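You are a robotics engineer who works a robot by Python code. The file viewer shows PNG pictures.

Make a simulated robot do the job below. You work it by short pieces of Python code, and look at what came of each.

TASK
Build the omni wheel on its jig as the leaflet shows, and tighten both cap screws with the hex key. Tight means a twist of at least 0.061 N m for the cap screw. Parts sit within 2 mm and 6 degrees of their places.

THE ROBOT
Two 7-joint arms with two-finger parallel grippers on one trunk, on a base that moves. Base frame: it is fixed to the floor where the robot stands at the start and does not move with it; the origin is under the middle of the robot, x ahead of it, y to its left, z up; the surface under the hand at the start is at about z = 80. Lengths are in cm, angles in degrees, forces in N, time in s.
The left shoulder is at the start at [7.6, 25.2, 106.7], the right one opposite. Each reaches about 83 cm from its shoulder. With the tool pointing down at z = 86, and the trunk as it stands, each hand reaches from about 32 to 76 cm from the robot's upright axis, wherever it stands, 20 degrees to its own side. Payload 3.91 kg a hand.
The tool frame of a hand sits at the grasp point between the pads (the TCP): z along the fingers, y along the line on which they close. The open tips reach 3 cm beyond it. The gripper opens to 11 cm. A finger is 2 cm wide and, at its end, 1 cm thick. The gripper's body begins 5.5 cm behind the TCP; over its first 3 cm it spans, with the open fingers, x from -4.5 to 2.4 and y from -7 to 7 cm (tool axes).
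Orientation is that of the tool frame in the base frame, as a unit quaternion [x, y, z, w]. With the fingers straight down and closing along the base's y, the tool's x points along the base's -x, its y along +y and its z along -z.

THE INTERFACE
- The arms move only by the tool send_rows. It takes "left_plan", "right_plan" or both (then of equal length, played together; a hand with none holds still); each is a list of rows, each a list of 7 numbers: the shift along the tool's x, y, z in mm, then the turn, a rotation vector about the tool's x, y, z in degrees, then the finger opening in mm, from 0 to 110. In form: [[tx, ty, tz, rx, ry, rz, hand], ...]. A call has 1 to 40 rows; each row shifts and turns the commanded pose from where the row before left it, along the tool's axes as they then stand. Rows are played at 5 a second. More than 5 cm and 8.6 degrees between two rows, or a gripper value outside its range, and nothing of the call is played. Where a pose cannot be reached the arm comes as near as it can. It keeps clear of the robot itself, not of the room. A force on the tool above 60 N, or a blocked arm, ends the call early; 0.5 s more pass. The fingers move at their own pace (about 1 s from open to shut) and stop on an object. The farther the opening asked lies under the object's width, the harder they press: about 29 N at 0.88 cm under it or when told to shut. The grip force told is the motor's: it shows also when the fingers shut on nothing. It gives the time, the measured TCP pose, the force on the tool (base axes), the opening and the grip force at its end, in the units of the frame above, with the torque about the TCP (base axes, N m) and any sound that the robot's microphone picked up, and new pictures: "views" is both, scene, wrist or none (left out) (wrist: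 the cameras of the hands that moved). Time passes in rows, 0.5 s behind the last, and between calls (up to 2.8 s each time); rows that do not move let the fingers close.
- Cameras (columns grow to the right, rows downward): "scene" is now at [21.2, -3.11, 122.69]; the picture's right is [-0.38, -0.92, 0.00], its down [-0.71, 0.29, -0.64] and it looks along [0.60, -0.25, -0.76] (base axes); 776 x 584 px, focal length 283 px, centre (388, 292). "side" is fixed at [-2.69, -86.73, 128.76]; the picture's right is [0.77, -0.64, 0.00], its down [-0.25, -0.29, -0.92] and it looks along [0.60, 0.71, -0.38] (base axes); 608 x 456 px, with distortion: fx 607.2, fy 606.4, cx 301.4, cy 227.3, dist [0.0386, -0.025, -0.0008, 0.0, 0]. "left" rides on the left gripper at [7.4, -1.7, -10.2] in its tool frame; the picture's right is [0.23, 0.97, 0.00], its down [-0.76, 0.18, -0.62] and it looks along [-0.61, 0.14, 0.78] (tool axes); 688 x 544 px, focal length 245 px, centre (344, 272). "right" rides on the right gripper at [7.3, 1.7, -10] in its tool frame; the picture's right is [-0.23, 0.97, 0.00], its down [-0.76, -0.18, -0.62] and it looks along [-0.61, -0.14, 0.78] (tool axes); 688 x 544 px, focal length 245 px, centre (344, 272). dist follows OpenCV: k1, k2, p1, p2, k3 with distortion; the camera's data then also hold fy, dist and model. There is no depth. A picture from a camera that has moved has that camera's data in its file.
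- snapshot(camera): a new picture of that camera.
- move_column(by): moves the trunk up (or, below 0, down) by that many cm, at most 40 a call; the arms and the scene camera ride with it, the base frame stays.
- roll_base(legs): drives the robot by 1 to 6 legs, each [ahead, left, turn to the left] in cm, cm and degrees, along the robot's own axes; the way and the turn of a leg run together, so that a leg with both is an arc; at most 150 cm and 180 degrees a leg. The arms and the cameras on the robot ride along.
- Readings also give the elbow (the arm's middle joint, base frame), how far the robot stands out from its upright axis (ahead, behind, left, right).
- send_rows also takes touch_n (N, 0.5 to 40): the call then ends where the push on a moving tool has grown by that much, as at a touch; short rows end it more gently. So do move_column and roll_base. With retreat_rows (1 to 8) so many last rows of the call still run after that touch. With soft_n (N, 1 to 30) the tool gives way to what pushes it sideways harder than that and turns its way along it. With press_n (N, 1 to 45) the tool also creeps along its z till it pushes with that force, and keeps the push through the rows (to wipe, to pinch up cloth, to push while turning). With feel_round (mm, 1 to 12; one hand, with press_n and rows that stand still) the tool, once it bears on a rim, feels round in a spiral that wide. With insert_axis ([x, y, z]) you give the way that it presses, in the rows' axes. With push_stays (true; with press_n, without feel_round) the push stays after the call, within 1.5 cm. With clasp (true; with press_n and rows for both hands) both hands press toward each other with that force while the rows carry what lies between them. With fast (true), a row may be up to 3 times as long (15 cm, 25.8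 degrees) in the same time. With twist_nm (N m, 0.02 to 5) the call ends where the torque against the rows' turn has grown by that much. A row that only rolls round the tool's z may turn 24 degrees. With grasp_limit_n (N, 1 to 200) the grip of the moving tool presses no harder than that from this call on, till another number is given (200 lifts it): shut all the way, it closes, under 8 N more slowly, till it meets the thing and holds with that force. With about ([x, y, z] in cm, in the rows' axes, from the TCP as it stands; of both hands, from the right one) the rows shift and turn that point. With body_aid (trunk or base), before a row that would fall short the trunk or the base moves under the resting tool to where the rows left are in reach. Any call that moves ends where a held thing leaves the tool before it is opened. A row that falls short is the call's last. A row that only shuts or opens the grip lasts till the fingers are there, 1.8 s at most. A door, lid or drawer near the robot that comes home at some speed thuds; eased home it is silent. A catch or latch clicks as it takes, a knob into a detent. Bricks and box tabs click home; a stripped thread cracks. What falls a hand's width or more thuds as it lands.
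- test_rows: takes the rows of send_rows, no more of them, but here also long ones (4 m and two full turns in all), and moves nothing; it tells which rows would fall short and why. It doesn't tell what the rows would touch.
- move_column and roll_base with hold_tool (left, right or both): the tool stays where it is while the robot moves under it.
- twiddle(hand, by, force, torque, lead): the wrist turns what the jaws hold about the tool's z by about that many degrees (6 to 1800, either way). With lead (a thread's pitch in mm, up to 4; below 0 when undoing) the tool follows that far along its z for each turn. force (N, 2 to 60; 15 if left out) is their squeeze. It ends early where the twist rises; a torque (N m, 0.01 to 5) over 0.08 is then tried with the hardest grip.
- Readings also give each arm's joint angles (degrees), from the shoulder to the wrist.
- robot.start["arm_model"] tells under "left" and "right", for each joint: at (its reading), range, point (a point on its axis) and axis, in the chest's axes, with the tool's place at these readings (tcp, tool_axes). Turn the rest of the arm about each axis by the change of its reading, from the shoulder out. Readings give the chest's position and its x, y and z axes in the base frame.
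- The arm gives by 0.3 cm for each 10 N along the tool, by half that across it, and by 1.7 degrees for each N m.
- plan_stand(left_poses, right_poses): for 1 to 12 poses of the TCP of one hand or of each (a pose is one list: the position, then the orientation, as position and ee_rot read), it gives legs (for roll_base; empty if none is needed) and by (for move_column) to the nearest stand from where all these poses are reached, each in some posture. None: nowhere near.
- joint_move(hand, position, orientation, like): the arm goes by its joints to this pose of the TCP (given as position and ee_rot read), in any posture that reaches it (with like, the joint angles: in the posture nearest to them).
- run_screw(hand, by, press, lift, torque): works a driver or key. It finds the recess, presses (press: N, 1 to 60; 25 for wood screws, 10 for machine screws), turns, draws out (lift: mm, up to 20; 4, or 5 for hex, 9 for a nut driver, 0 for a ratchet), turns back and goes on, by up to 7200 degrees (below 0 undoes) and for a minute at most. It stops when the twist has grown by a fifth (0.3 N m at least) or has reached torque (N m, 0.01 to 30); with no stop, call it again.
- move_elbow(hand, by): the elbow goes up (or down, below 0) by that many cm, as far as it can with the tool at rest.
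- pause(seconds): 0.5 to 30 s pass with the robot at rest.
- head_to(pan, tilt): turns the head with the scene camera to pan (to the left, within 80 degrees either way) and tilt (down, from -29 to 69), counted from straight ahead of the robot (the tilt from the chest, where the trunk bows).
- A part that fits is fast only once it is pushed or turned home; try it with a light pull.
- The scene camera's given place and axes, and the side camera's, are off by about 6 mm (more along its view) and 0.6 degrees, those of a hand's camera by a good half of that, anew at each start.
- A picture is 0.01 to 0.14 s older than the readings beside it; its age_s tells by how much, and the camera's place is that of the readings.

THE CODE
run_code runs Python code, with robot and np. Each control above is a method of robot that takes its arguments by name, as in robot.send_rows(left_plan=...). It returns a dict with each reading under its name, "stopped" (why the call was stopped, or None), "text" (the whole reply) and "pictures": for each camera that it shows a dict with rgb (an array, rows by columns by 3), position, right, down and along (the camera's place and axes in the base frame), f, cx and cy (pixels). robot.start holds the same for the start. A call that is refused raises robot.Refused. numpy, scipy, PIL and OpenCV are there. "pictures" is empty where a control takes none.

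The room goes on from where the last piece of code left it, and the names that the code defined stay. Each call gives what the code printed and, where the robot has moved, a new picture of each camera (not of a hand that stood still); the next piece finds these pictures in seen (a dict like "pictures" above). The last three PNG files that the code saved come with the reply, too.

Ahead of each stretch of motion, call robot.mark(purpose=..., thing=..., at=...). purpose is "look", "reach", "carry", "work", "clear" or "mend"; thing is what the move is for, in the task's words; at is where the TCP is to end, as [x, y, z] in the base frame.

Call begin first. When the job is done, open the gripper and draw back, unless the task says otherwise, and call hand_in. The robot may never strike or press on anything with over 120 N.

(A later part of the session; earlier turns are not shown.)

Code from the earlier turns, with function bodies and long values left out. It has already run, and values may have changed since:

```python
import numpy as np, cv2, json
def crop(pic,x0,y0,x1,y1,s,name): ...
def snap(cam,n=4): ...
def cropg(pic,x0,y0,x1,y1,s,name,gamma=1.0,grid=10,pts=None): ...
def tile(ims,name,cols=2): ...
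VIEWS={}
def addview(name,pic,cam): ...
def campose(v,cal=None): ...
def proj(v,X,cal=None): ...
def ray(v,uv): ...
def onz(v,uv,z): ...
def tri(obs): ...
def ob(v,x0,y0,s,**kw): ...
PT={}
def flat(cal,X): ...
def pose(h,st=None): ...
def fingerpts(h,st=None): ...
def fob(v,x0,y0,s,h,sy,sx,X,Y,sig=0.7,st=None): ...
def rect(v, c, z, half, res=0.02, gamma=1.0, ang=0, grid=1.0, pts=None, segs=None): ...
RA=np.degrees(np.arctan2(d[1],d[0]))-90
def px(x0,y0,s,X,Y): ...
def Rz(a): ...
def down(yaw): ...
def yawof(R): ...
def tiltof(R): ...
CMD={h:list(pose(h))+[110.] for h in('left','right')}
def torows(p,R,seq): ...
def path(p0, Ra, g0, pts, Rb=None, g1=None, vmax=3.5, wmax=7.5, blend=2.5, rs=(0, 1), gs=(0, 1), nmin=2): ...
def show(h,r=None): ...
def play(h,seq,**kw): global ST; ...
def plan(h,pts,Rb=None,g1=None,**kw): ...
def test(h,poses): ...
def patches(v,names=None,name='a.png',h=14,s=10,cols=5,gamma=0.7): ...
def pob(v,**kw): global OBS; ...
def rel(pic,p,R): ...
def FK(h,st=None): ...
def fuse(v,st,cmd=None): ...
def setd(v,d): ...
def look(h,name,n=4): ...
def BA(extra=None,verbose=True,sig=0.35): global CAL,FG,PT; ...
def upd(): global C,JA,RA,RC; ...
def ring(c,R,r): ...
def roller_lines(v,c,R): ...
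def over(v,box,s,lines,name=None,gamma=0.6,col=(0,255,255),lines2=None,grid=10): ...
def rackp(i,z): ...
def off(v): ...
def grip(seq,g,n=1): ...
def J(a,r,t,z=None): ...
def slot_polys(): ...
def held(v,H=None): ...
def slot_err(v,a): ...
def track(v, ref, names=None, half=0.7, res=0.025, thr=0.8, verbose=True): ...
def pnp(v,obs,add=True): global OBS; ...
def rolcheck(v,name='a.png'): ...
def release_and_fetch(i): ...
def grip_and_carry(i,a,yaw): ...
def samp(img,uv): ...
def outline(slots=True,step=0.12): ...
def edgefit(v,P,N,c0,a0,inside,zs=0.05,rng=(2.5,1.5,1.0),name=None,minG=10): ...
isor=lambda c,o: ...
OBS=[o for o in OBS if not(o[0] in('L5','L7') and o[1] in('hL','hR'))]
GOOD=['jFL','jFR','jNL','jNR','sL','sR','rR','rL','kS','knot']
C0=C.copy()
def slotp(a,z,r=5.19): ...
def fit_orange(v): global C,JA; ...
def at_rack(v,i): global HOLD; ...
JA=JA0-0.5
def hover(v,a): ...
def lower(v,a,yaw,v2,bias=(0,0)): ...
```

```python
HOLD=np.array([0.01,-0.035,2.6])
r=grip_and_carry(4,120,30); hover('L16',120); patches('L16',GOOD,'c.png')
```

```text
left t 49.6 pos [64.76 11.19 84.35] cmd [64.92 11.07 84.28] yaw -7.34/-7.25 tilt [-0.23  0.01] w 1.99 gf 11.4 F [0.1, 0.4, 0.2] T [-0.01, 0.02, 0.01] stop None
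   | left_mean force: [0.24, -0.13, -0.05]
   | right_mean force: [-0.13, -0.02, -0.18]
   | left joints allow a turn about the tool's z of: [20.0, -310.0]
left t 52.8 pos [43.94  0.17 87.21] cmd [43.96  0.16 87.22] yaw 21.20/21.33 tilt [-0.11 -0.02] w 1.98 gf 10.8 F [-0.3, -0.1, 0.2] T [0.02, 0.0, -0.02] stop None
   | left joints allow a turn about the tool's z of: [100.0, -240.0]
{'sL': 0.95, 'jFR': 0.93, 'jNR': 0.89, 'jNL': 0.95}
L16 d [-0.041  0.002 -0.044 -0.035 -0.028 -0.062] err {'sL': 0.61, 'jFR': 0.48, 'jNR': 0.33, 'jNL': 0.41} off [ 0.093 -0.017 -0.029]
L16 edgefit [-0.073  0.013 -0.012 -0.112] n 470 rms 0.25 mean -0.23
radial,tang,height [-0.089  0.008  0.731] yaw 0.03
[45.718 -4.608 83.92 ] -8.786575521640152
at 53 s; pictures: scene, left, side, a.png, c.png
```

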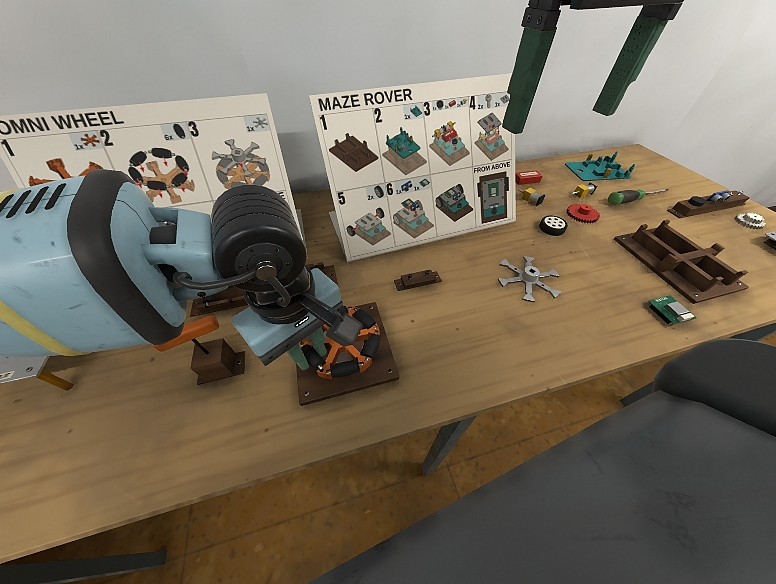

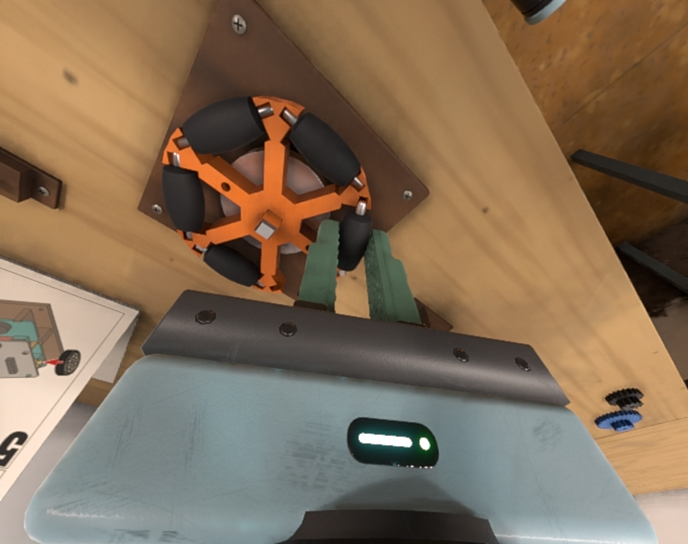

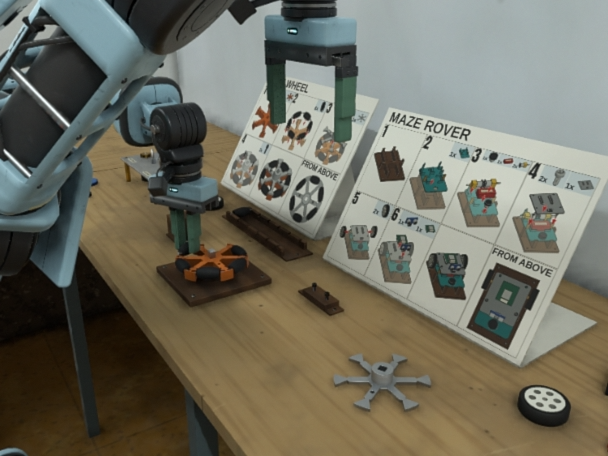

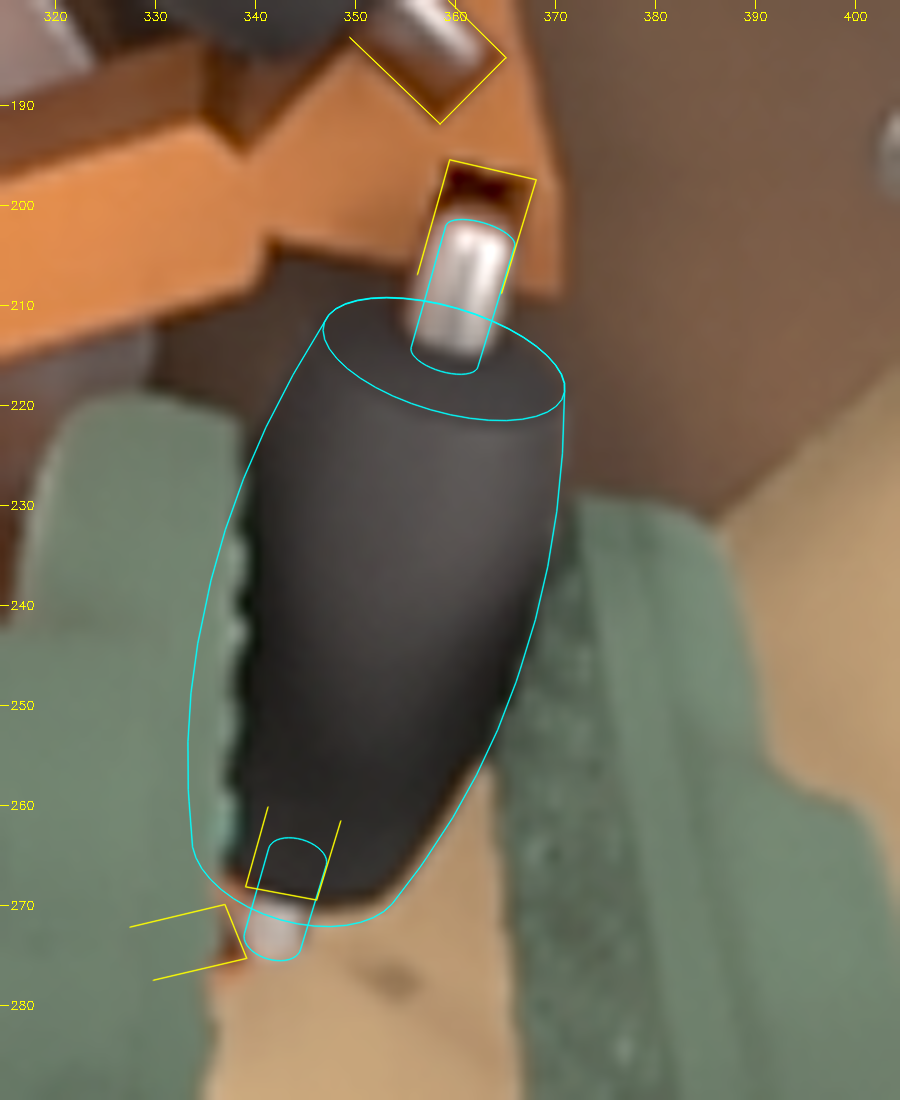

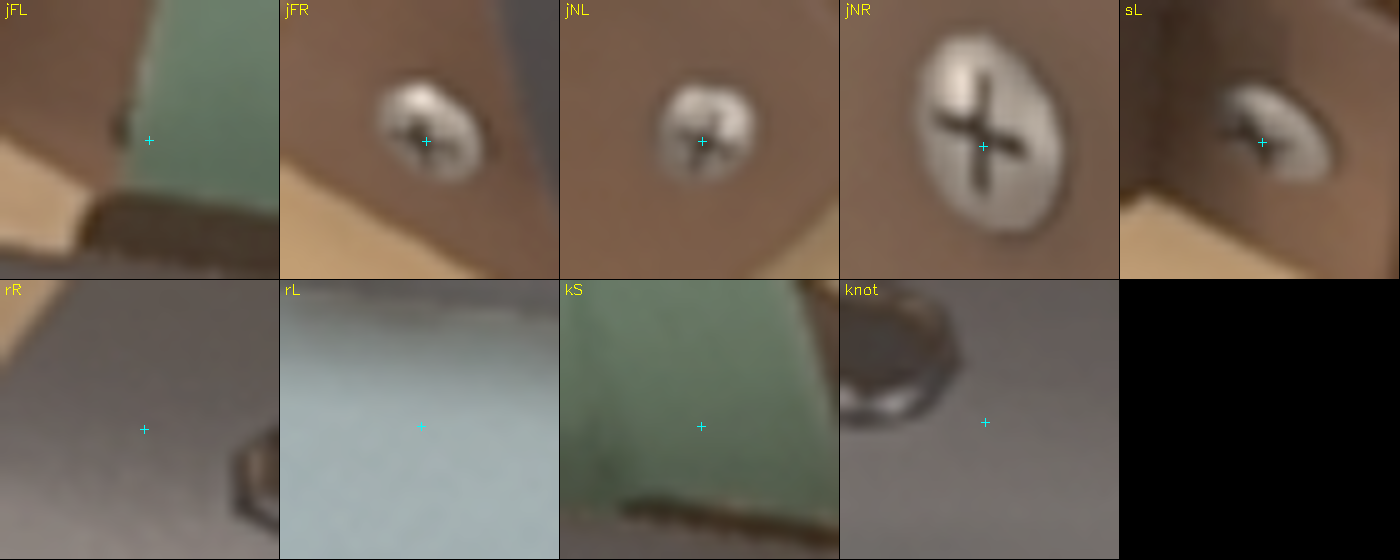

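```python
pob('L16',jFR=(423,141),jNL=(705,145),jNR=(981,135),sL=(1261,142))
HOLD[0]=0.03
lower('L16',120,30,'L17')
```

```text
radial,tang,height [-0.089  0.028  0.731] yaw 0.03
left t 55.0 pos [43.89  0.38 86.39] cmd [43.89  0.38 86.39] yaw 21.09/21.09 tilt [-0.13  0.09] w 1.98 gf 11.3 F [0.2, -0.6, 0.1] T [0.0, 0.03, 0.03] stop stopped in row 6 (left hand): the force on the tool changed by as much as was asked; the commanded pose now lies on the row's line, as far along as the tool got
   | left joints allow a turn about the tool's z of: [100.0, -240.0]
   | stopped in row 6 (left hand): the force on the tool changed by as much as was asked; the commanded pose now lies on the row's line, as far along as the tool got
L17 edgefit [ 0.06   0.041  0.041 -0.302] n 492 rms 0.26 mean -0.24
radial,tang,height [ 0.001  0.05  -0.199] yaw 0.27
at 55 s; pictures: scene, left, side, a.png
```

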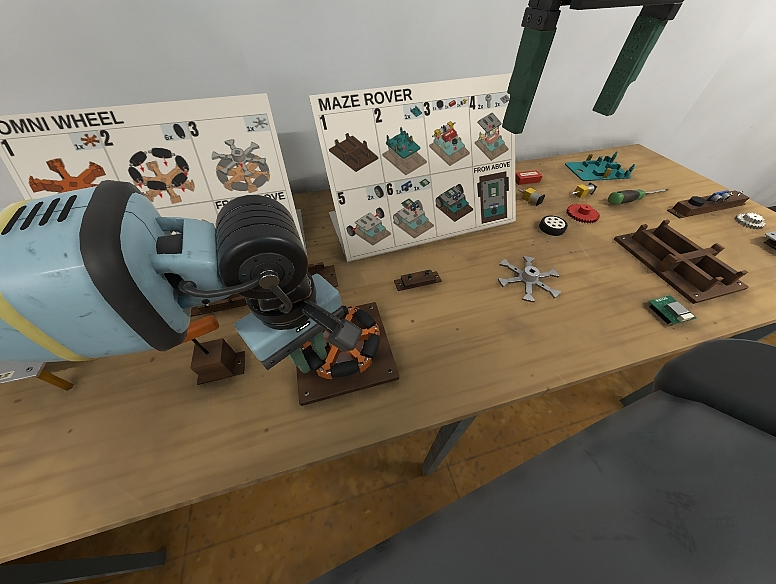

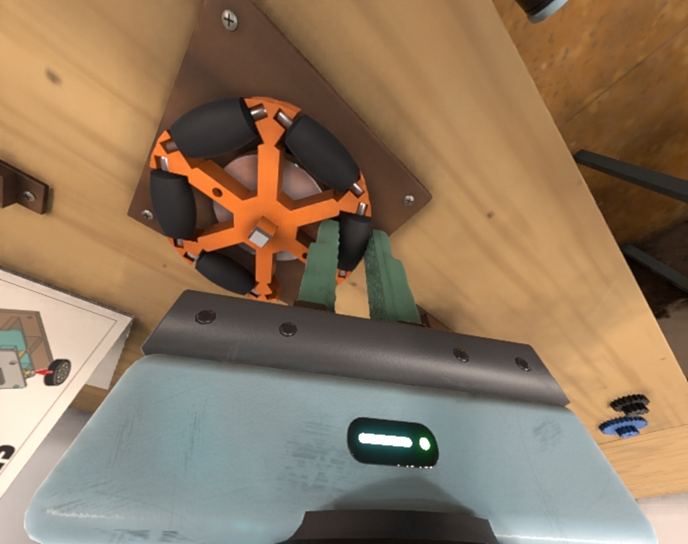

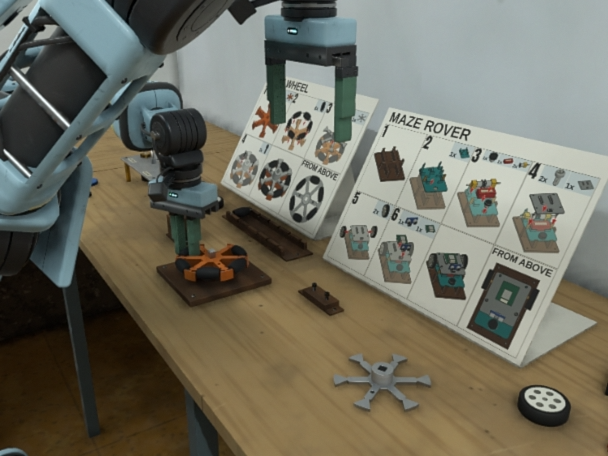

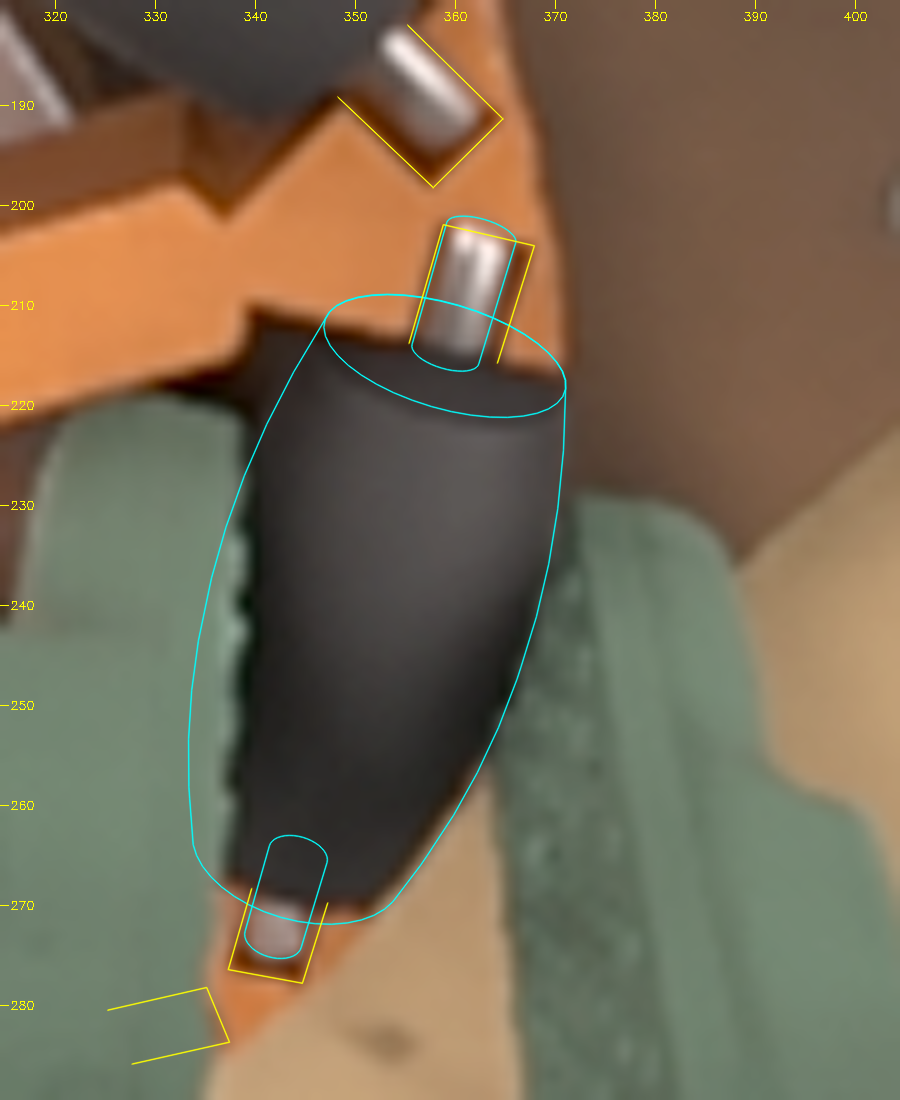

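```python
C=C0.copy()
c,Rc,_=CMD['left']
robot.mark(purpose='clear',thing='fifth roller',at=c.round(2).tolist())
play('left',[(c,Rc,24)]*2)
# after the touch stop the commanded pose is only known from the readings
c=np.r_[43.9,0.24,(VIEWS['L17']['tp'][2]+pose('left')[0][2]+FK('left')[0][2])/3]; Rc=down(21.3); CMD['left']=[c,Rc,24]
g=rackp(5,84.26)+[0.06,0.02,0.02]
robot.mark(purpose='reach',thing='sixth roller',at=g.round(2).tolist())
s1=[(c+[0,0,0.6],Rc,24),(c+[0,0,1.8],Rc,24)]
s2=path(*s1[-1],[np.r_[c[:2],89.8],[55,4,90],np.r_[g[:2],89.3],g+[0,0,2.2]],down(RA),32,vmax=3.2,rs=(.08,.8),gs=(.1,.7),blend=3)
r=play('left',s1+s2+[(g+[0,0,z],down(RA),32) for z in(1.3,0.5,0)])
look('left','L18'); HOLD=np.array([0.03,-0.035,2.6])
q=snap('side',3)
tile([over('L18',(300,180,410,290),6,roller_lines('L18',held('L18'),VIEWS['L18']['tR'])),cropg(q,160,205,270,315,6,None,gamma=.7)],'a.png')
print(off('L18'))
test('left',[(rackp(5,90),RA),(np.array([57,5,90]),-22),(slotp(60,90),JA-30),(slotp(60,86),JA-30)])
```

```text
left t 55.5 pos [43.88  0.38 86.39] cmd [43.89  0.38 86.39] yaw 21.09/21.09 tilt [-0.13  0.09] w 2.36 gf 0.0 F [0.3, 0.1, -0.3] T [0.0, -0.01, -0.01] stop None
   | left_mean force: [-0.27, 0.21, -0.16]
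   | right_mean force: [0.05, 0.24, -0.2]
   | left joints allow a turn about the tool's z of: [100.0, -240.0]
left t 59.1 pos [65.38 15.18 84.21] cmd [65.42 15.01 84.28] yaw -7.34/-7.25 tilt [-0.01 -0.11] w 3.24 gf 0.1 F [-0.8, -0.4, 0.0] T [0.0, 0.02, -0.01] stop None
   | left joints allow a turn about the tool's z of: [20.0, -320.0]
[ 0.084 -0.134  0.078]
every row is in reach
at 59 s; pictures: scene, left, side, a.png
```

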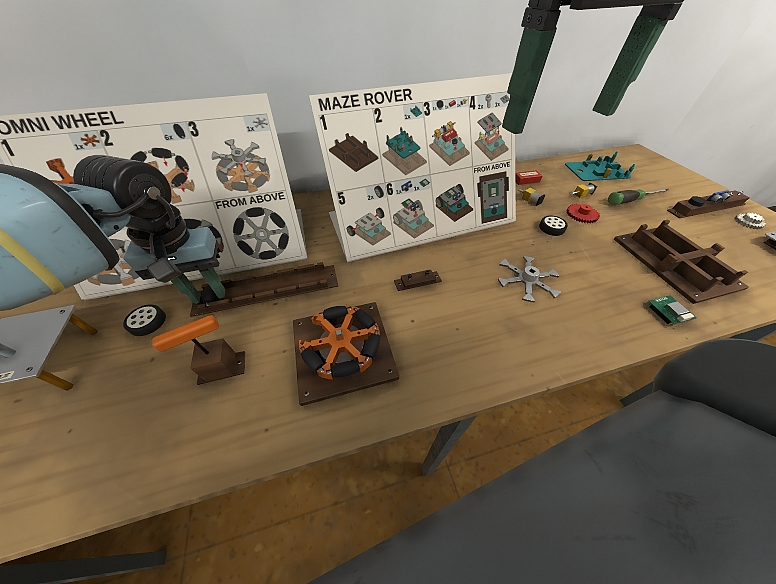

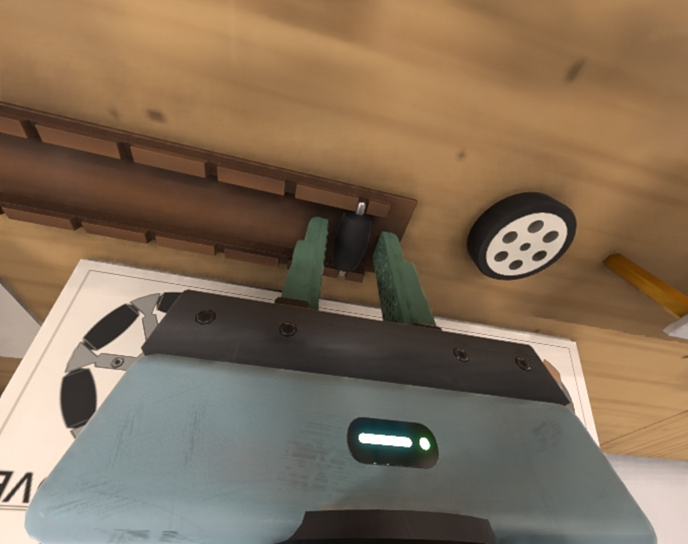

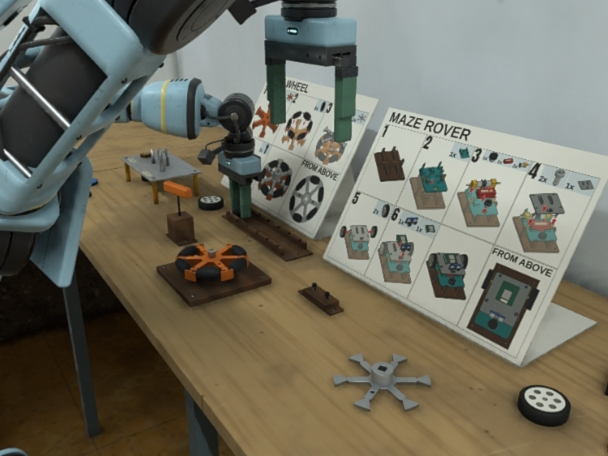

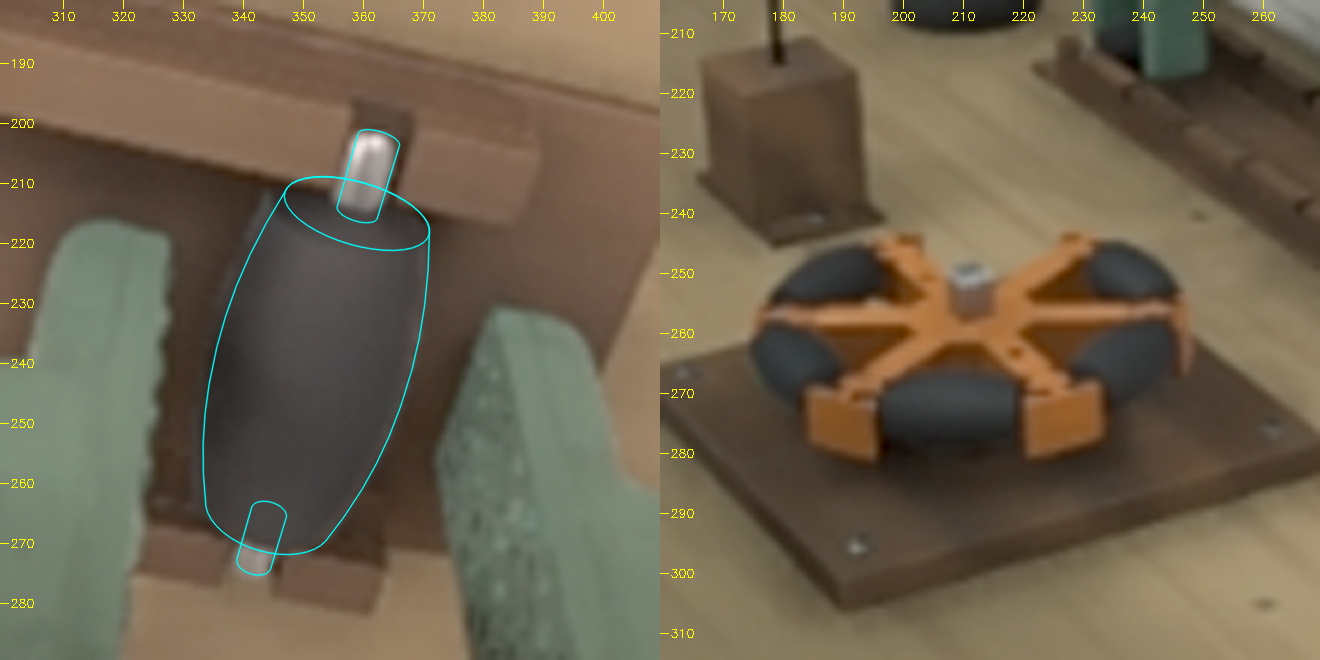

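```python
r=grip_and_carry(5,60,-30); hover('L19',60); patches('L19',GOOD+['kNR','kNL','kFR','kH','post'],'c.png')
```

```text
left t 60.5 pos [65.39 15.2  84.21] cmd [65.42 15.01 84.28] yaw -7.34/-7.25 tilt [0. 0.] w 1.97 gf 11.1 F [-0.7, 0.7, -0.4] T [0.0, 0.01, 0.02] stop None
   | left_mean force: [0.25, -0.19, 0.16]
   | right_mean force: [0.04, -0.08, -0.01]
   | left joints allow a turn about the tool's z of: [20.0, -320.0]
left t 63.8 pos [49.1  -0.59 87.26] cmd [49.12 -0.64 87.22] yaw -39.26/-39.09 tilt [ 0.11 -0.04] w 1.97 gf 11.2 F [0.6, -0.3, 0.0] T [0.03, 0.03, 0.0] stop None
   | left joints allow a turn about the tool's z of: [30.0, -310.0]
{'knot': 0.97, 'kS': 0.93, 'jNL': 0.81, 'jNR': 0.76}
L19 d [-0.016 -0.052 -0.075 -0.017 -0.038  0.035] err {'knot': 0.76, 'kS': 0.61, 'jNL': 0.34, 'jNR': 0.4} off [ 0.064 -0.009 -0.04 ]
L19 edgefit [-0.093  0.005 -0.035  0.83 ] n 500 rms 0.25 mean -0.23
radial,tang,height [-0.013 -0.147  0.764] yaw -0.97
[45.699 -4.617 83.898] -8.258417782738594
at 64 s; pictures: scene, left, side, a.png, c.png
```

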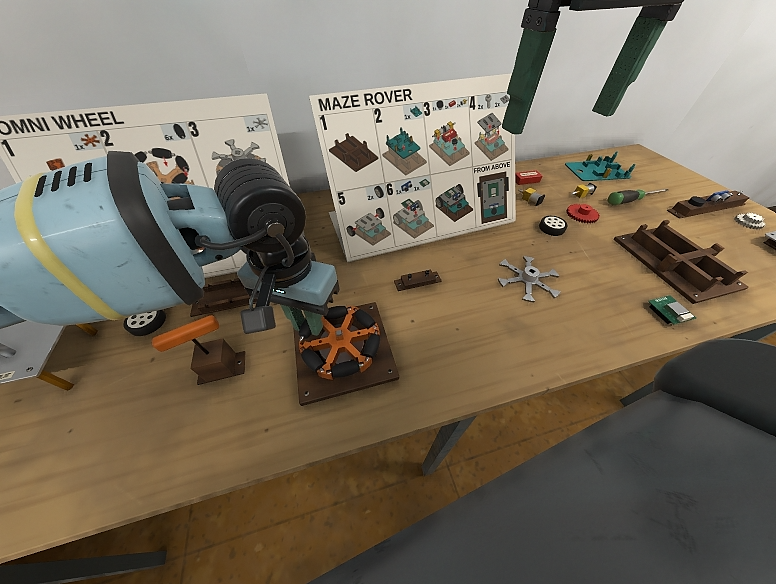

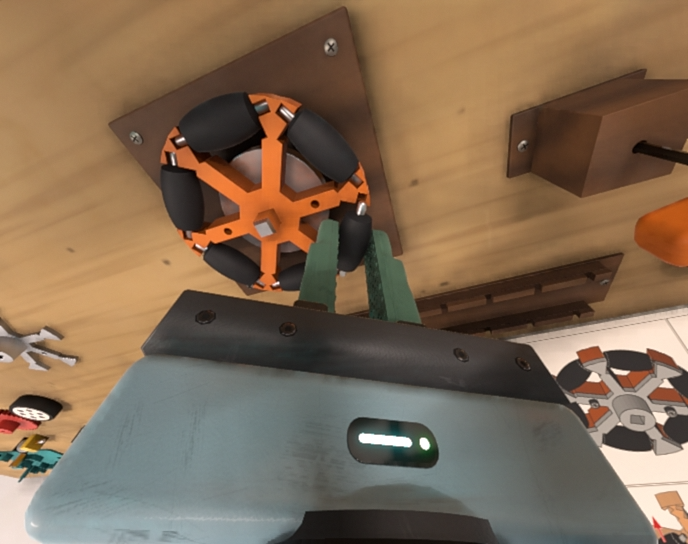

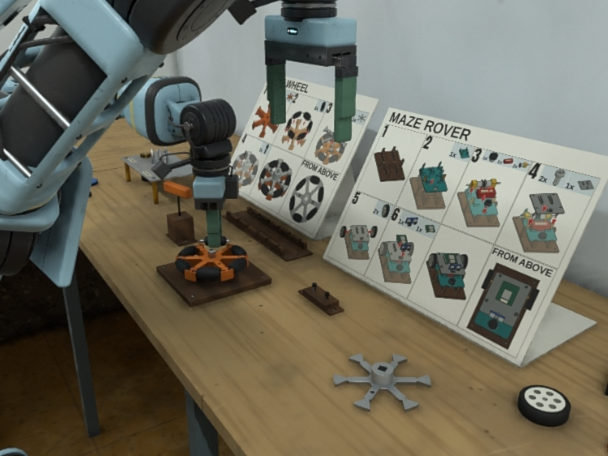

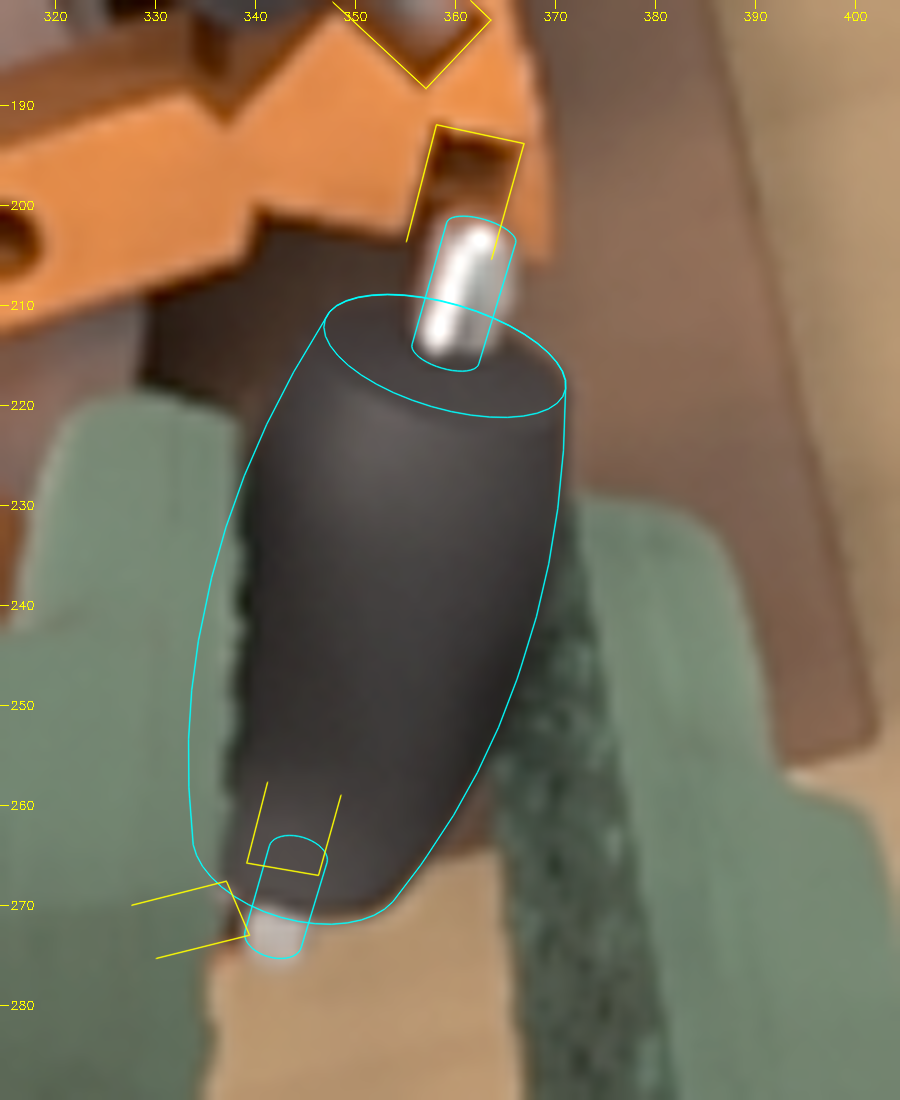

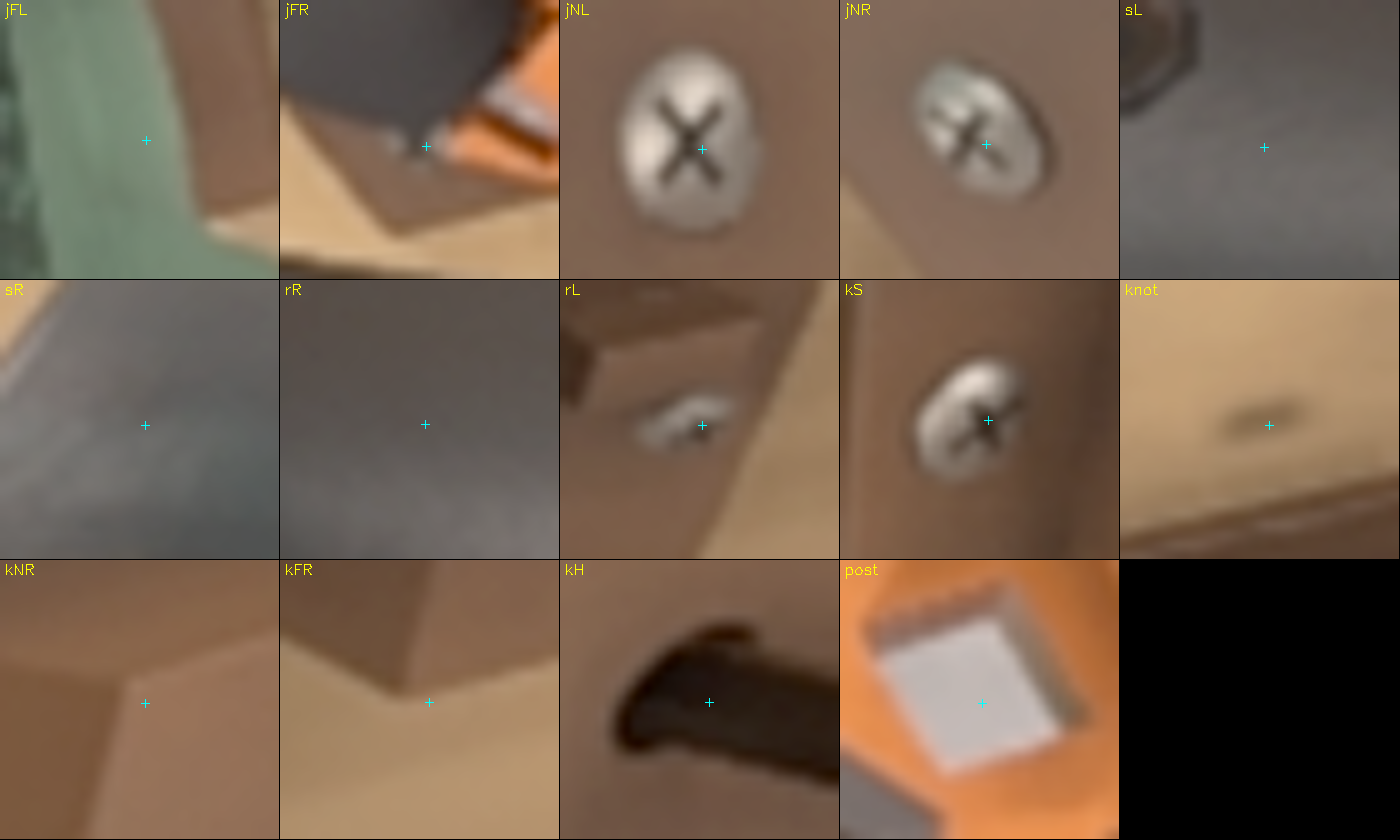

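```python
pob('L19',jNL=(691,142),jNR=(971,138),rL=(697,432),kS=(984,424),kNR=(125,684),kFR=(400,698),kH=(685,688),post=(971,695))
def lower(v,a,yaw,v2,bias=(0,0)):
    e=slot_err(v,a); c=CMD['left'][0]-e+np.r_[bias,0]
    Rn=Rz(JA+yaw-yawof(VIEWS[v]['tR']))@CMD['left'][1]
    play('left',[(c+[0,0,z],Rn,0) for z in (0.55,0.35,0.15,-0.05,-0.2,-0.3)],touch_n=4)
    look('left',v2); fit_orange(v2); slot_err(v2,a); rolcheck(v2)
lower('L19',60,-30,'L20')
```

```text
radial,tang,height [-0.013 -0.147  0.764] yaw -0.97
left t 65.2 pos [48.87 -0.49 86.19] cmd [49.02 -0.54 86.16] yaw -38.17/-38.12 tilt [ 0.11 -0.04] w 1.97 gf 11.1 F [1.1, -0.5, 0.4] T [-0.02, 0.01, -0.03] stop None
   | left joints allow a turn about the tool's z of: [30.0, -310.0]
L20 edgefit [-0.009  0.061  0.082 -0.025] n 508 rms 0.26 mean -0.25
radial,tang,height [-0.019  0.012 -0.375] yaw 0.09
at 65 s; pictures: scene, left, side, a.png
```

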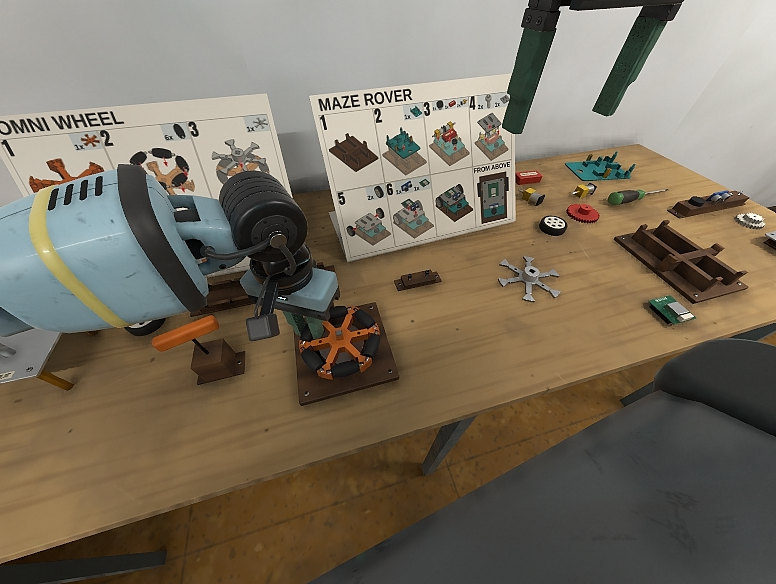

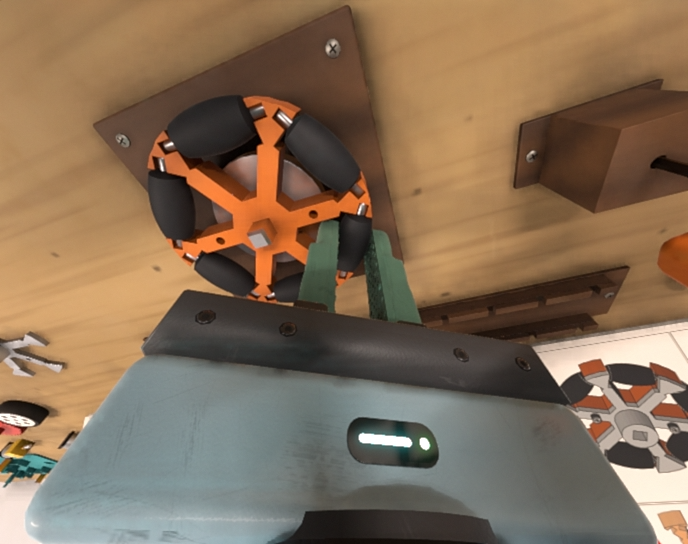

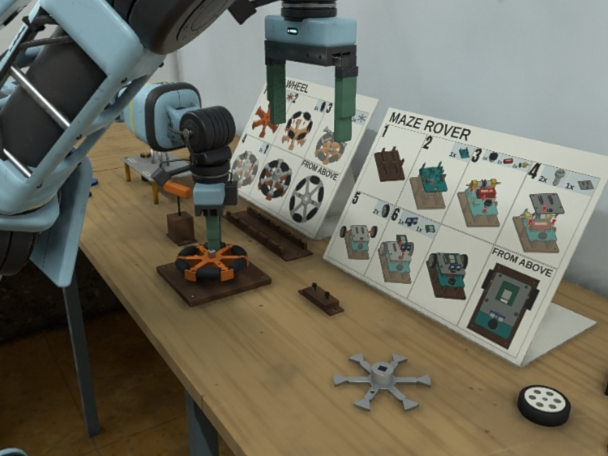

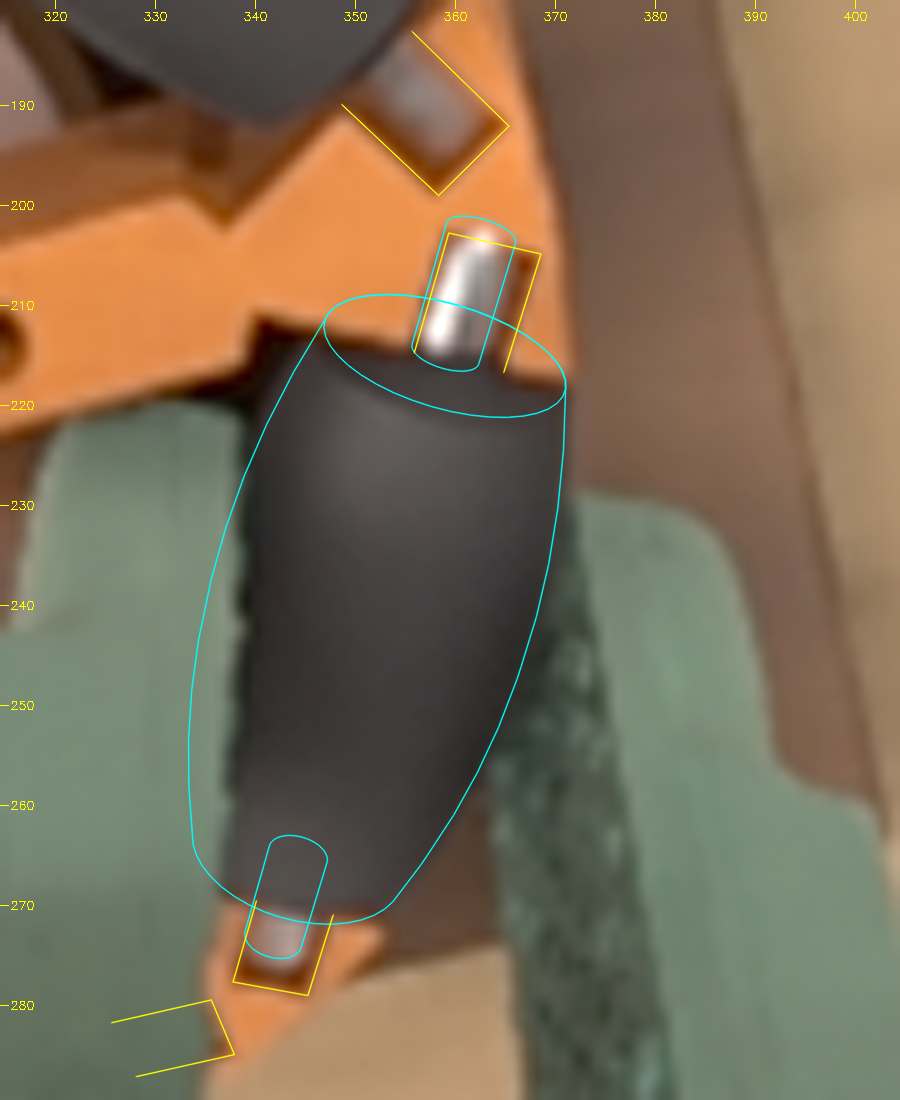

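```python
JAo=JA
OBS=[o for o in OBS if o[0] not in('L4','L5','L6')]
s=BA(flat); upd(); C0=C.copy(); JA0=JA; print(PT['post'],PT['gT'],PT['gF'],PT['gN'],PT['capL'],PT['capR'],PT['kH'])
G=(PT['gF']+PT['gN'])/2; d=PT['gF']-PT['gN']; GA=np.degrees(np.arctan2(d[1],d[0])); print(G,GA)
for y in (GA,GA-30,GA-90):
    y2=y+82.7-GA
    test('right',[(np.r_[G[:2],92],y),(np.r_[G[:2],83.7],y),(np.r_[G[:2],91],y),([46,-24,91],(y+y2)/2),(np.r_[C[:2],91],y2),(np.r_[C[:2],87],y2),(np.r_[C[:2],91],y2),(np.r_[PT['capL'][:2],90],82),(np.r_[PT['capL'][:2],84.7],82),(np.r_[PT['hL'][:2],91],82),(np.r_[PT['hL'][:2],87.5],82)])
test('left',[([49,-.5,96],-38),([47,21,101],60),([50.2,14,96],98),([50.2,14,91],98),([50.2,14,99],98),([46.2,-1.6,98],98),([45.4,-7.6,96],98)])
```

```text
scene [-0.63  0.17  0.82 -0.13  0.03  0.38] +- [0.09 0.09 0.07 0.1  0.1  0.07]
side [-0.23  0.24 -0.15 -0.06 -0.13  0.06] +- [0.16 0.16 0.19 0.09 0.09 0.09]
left [-0.49 -0.21 -0.56  0.05 -0.15 -0.07] +- [0.03 0.05 0.06 0.09 0.07 0.07]
right [-0.13 -0.01 -0.93  0.13 -0.06  0.43] +- [0.04 0.06 0.08 0.12 0.1  0.09]
FG [0.959 0.078 3.008] finger rms 0.56 post sd [0.029 0.029 0.079]
scene0 30 rms 0.19 worst kFR 0.44 []
left0 23 rms 0.23 worst sR 0.73 [ 0.02 -0.    0.05  0.03 -0.03  0.02]
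right0 26 rms 0.19 worst kH 0.52 [ 0.02  0.05  0.02  0.03  0.   -0.01]
side0 24 rms 0.3 worst kNR 1.29 []
L1 8 rms 0.24 worst knot 0.45 [-0.03 -0.    0.02 -0.02  0.03  0.01]
L2 7 rms 0.17 worst rNR 0.36 [-0.05 -0.   -0.01  0.01 -0.    0.01]
L3 12 rms 0.25 worst hR 0.64 [ 0.03  0.02  0.    0.02  0.   -0.  ]
L7 6 rms 0.09 worst jNR 0.14 [ 0.01 -0.01  0.02 -0.01 -0.01  0.02]
L10 5 rms 0.24 worst jNL 0.56 [ 0.02 -0.03 -0.02 -0.01 -0.01 -0.02]
L13 6 rms 0.27 worst knot 0.63 [-0.03 -0.04 -0.04  0.    0.   -0.04]
L16 4 rms 0.16 worst jNL 0.3 [-0.02  0.01 -0.03  0.   -0.01 -0.02]
L19 9 rms 0.29 worst kS 0.58 [ 0.03 -0.   -0.01 -0.    0.04  0.03]
C [45.772 -4.597 83.97 ] -7.3002747348779735 RC [64.104  5.132 80.517] -7.363565371089763
[45.78  -4.606 85.254] [ 46.563 -43.647  82.147] [ 49.411 -42.663  80.482] [ 43.742 -44.634  80.478] [ 54.726 -21.032  82.231] [ 54.295 -24.585  82.231] [50.096 13.909 85.037]
[ 46.577 -43.649  80.48 ] 19.16789267230393
right hand would fall short: row 5, 6, 7, 8, 10, 11 (row 5: joint 2 at its end (1 is at the shoulder); short by 7.0 cm and 12.0 degrees; the last pose is in reach with the trunk moved by 15.0 cm; with body_aid the robot looks for a place from which the rows are in reach)
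right hand would fall short: row 5, 6, 7, 8, 10, 11 (row 5: joint 2 at its end (1 is at the shoulder); short by 7.0 cm and 12.0 degrees; the last pose is in reach with the trunk moved by 15.0 cm; with body_aid the robot looks for a place from which the rows are in reach)
right hand would fall short: row 5, 6, 7, 8, 10, 11 (row 5: joint 2 at its end (1 is at the shoulder); short by 6.9 cm and 11.0 degrees; the last pose is in reach with the trunk moved by 15.0 cm; with body_aid the robot looks for a place from which the rows are in reach)
every row is in reach
at 65 s; pictures: scene, side
```

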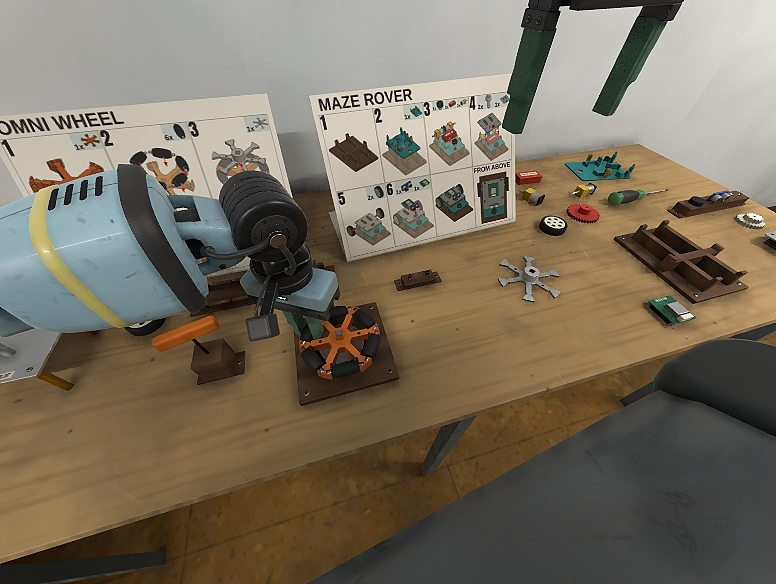

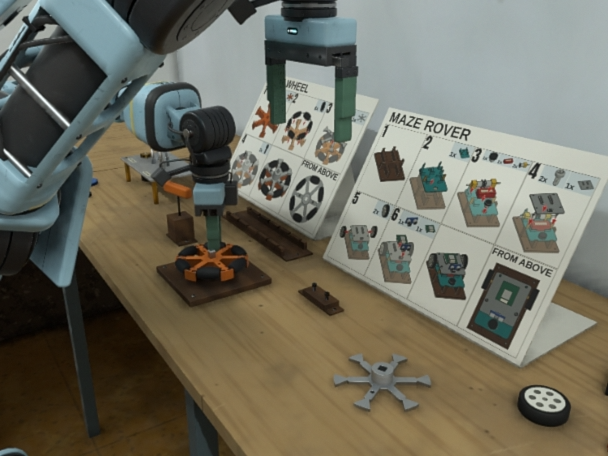

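```python
c,Rc,_=CMD['left']
W=np.array([47,21,101.])
robot.mark(purpose='clear',thing='sixth roller',at=W.tolist())
s1=[(c,Rc,24)]*2+[(c+[0,0,0.6],Rc,24),(c+[0,0,1.8],Rc,24)]
s2=path(*s1[-1],[np.r_[c[:2],98],W],down(60),45,vmax=3.2,wmax=8.3,rs=(.1,1),gs=(.2,.9),blend=4)
r=play('left',s1+s2)
look('left','L21')
for y in (GA,GA-30,GA-90):
    y2=y+82.7-GA
    test('right',[(np.r_[G[:2],92],y),(np.r_[G[:2],83.7],y),(np.r_[G[:2],91],y),([46,-24,91],(y+y2)/2),(np.r_[C[:2],91],y2),(np.r_[C[:2],87],y2),(np.r_[C[:2],91],y2),(np.r_[PT['capL'][:2],90],82),(np.r_[PT['capL'][:2],84.7],82),(np.r_[PT['hL'][:2],91],82),(np.r_[PT['hL'][:2],87.5],82)])
q=snap('scene',4); addview('scene1',q,'scene'); q2=snap('side',4); addview('side1',q2,'side')
tile([cropg(q,285,295,395,390,7,None,gamma=.7),cropg(q2,160,215,270,310,7,None,gamma=.7)],'a.png')
```

```text
left t 69.7 pos [ 46.86  21.18 101.1 ] cmd [ 47.  21. 101.] yaw 60.16/60.00 tilt [0.36 0.07] w 4.57 gf 0.1 F [-0.1, -0.4, -0.8] T [0.0, 0.01, -0.02] stop None
   | left joints allow a turn about the tool's z of: [120.0, -230.0]
right hand would fall short: row 5, 6, 7, 8, 10, 11 (row 5: joint 2 at its end (1 is at the shoulder); short by 7.0 cm and 12.0 degrees; another posture of the arm reaches the last pose; with body_aid the robot looks for a place from which the rows are in reach)
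right hand would fall short: row 5, 6, 7, 8, 10, 11 (row 5: joint 2 at its end (1 is at the shoulder); short by 7.0 cm and 12.0 degrees; another posture of the arm reaches the last pose; with body_aid the robot looks for a place from which the rows are in reach)
right hand would fall short: row 5, 6, 7, 8, 10, 11 (row 5: joint 2 at its end (1 is at the shoulder); short by 6.9 cm and 11.0 degrees; another posture of the arm reaches the last pose; with body_aid the robot looks for a place from which the rows are in reach)
at 70 s; pictures: scene, left, side, a.png
```

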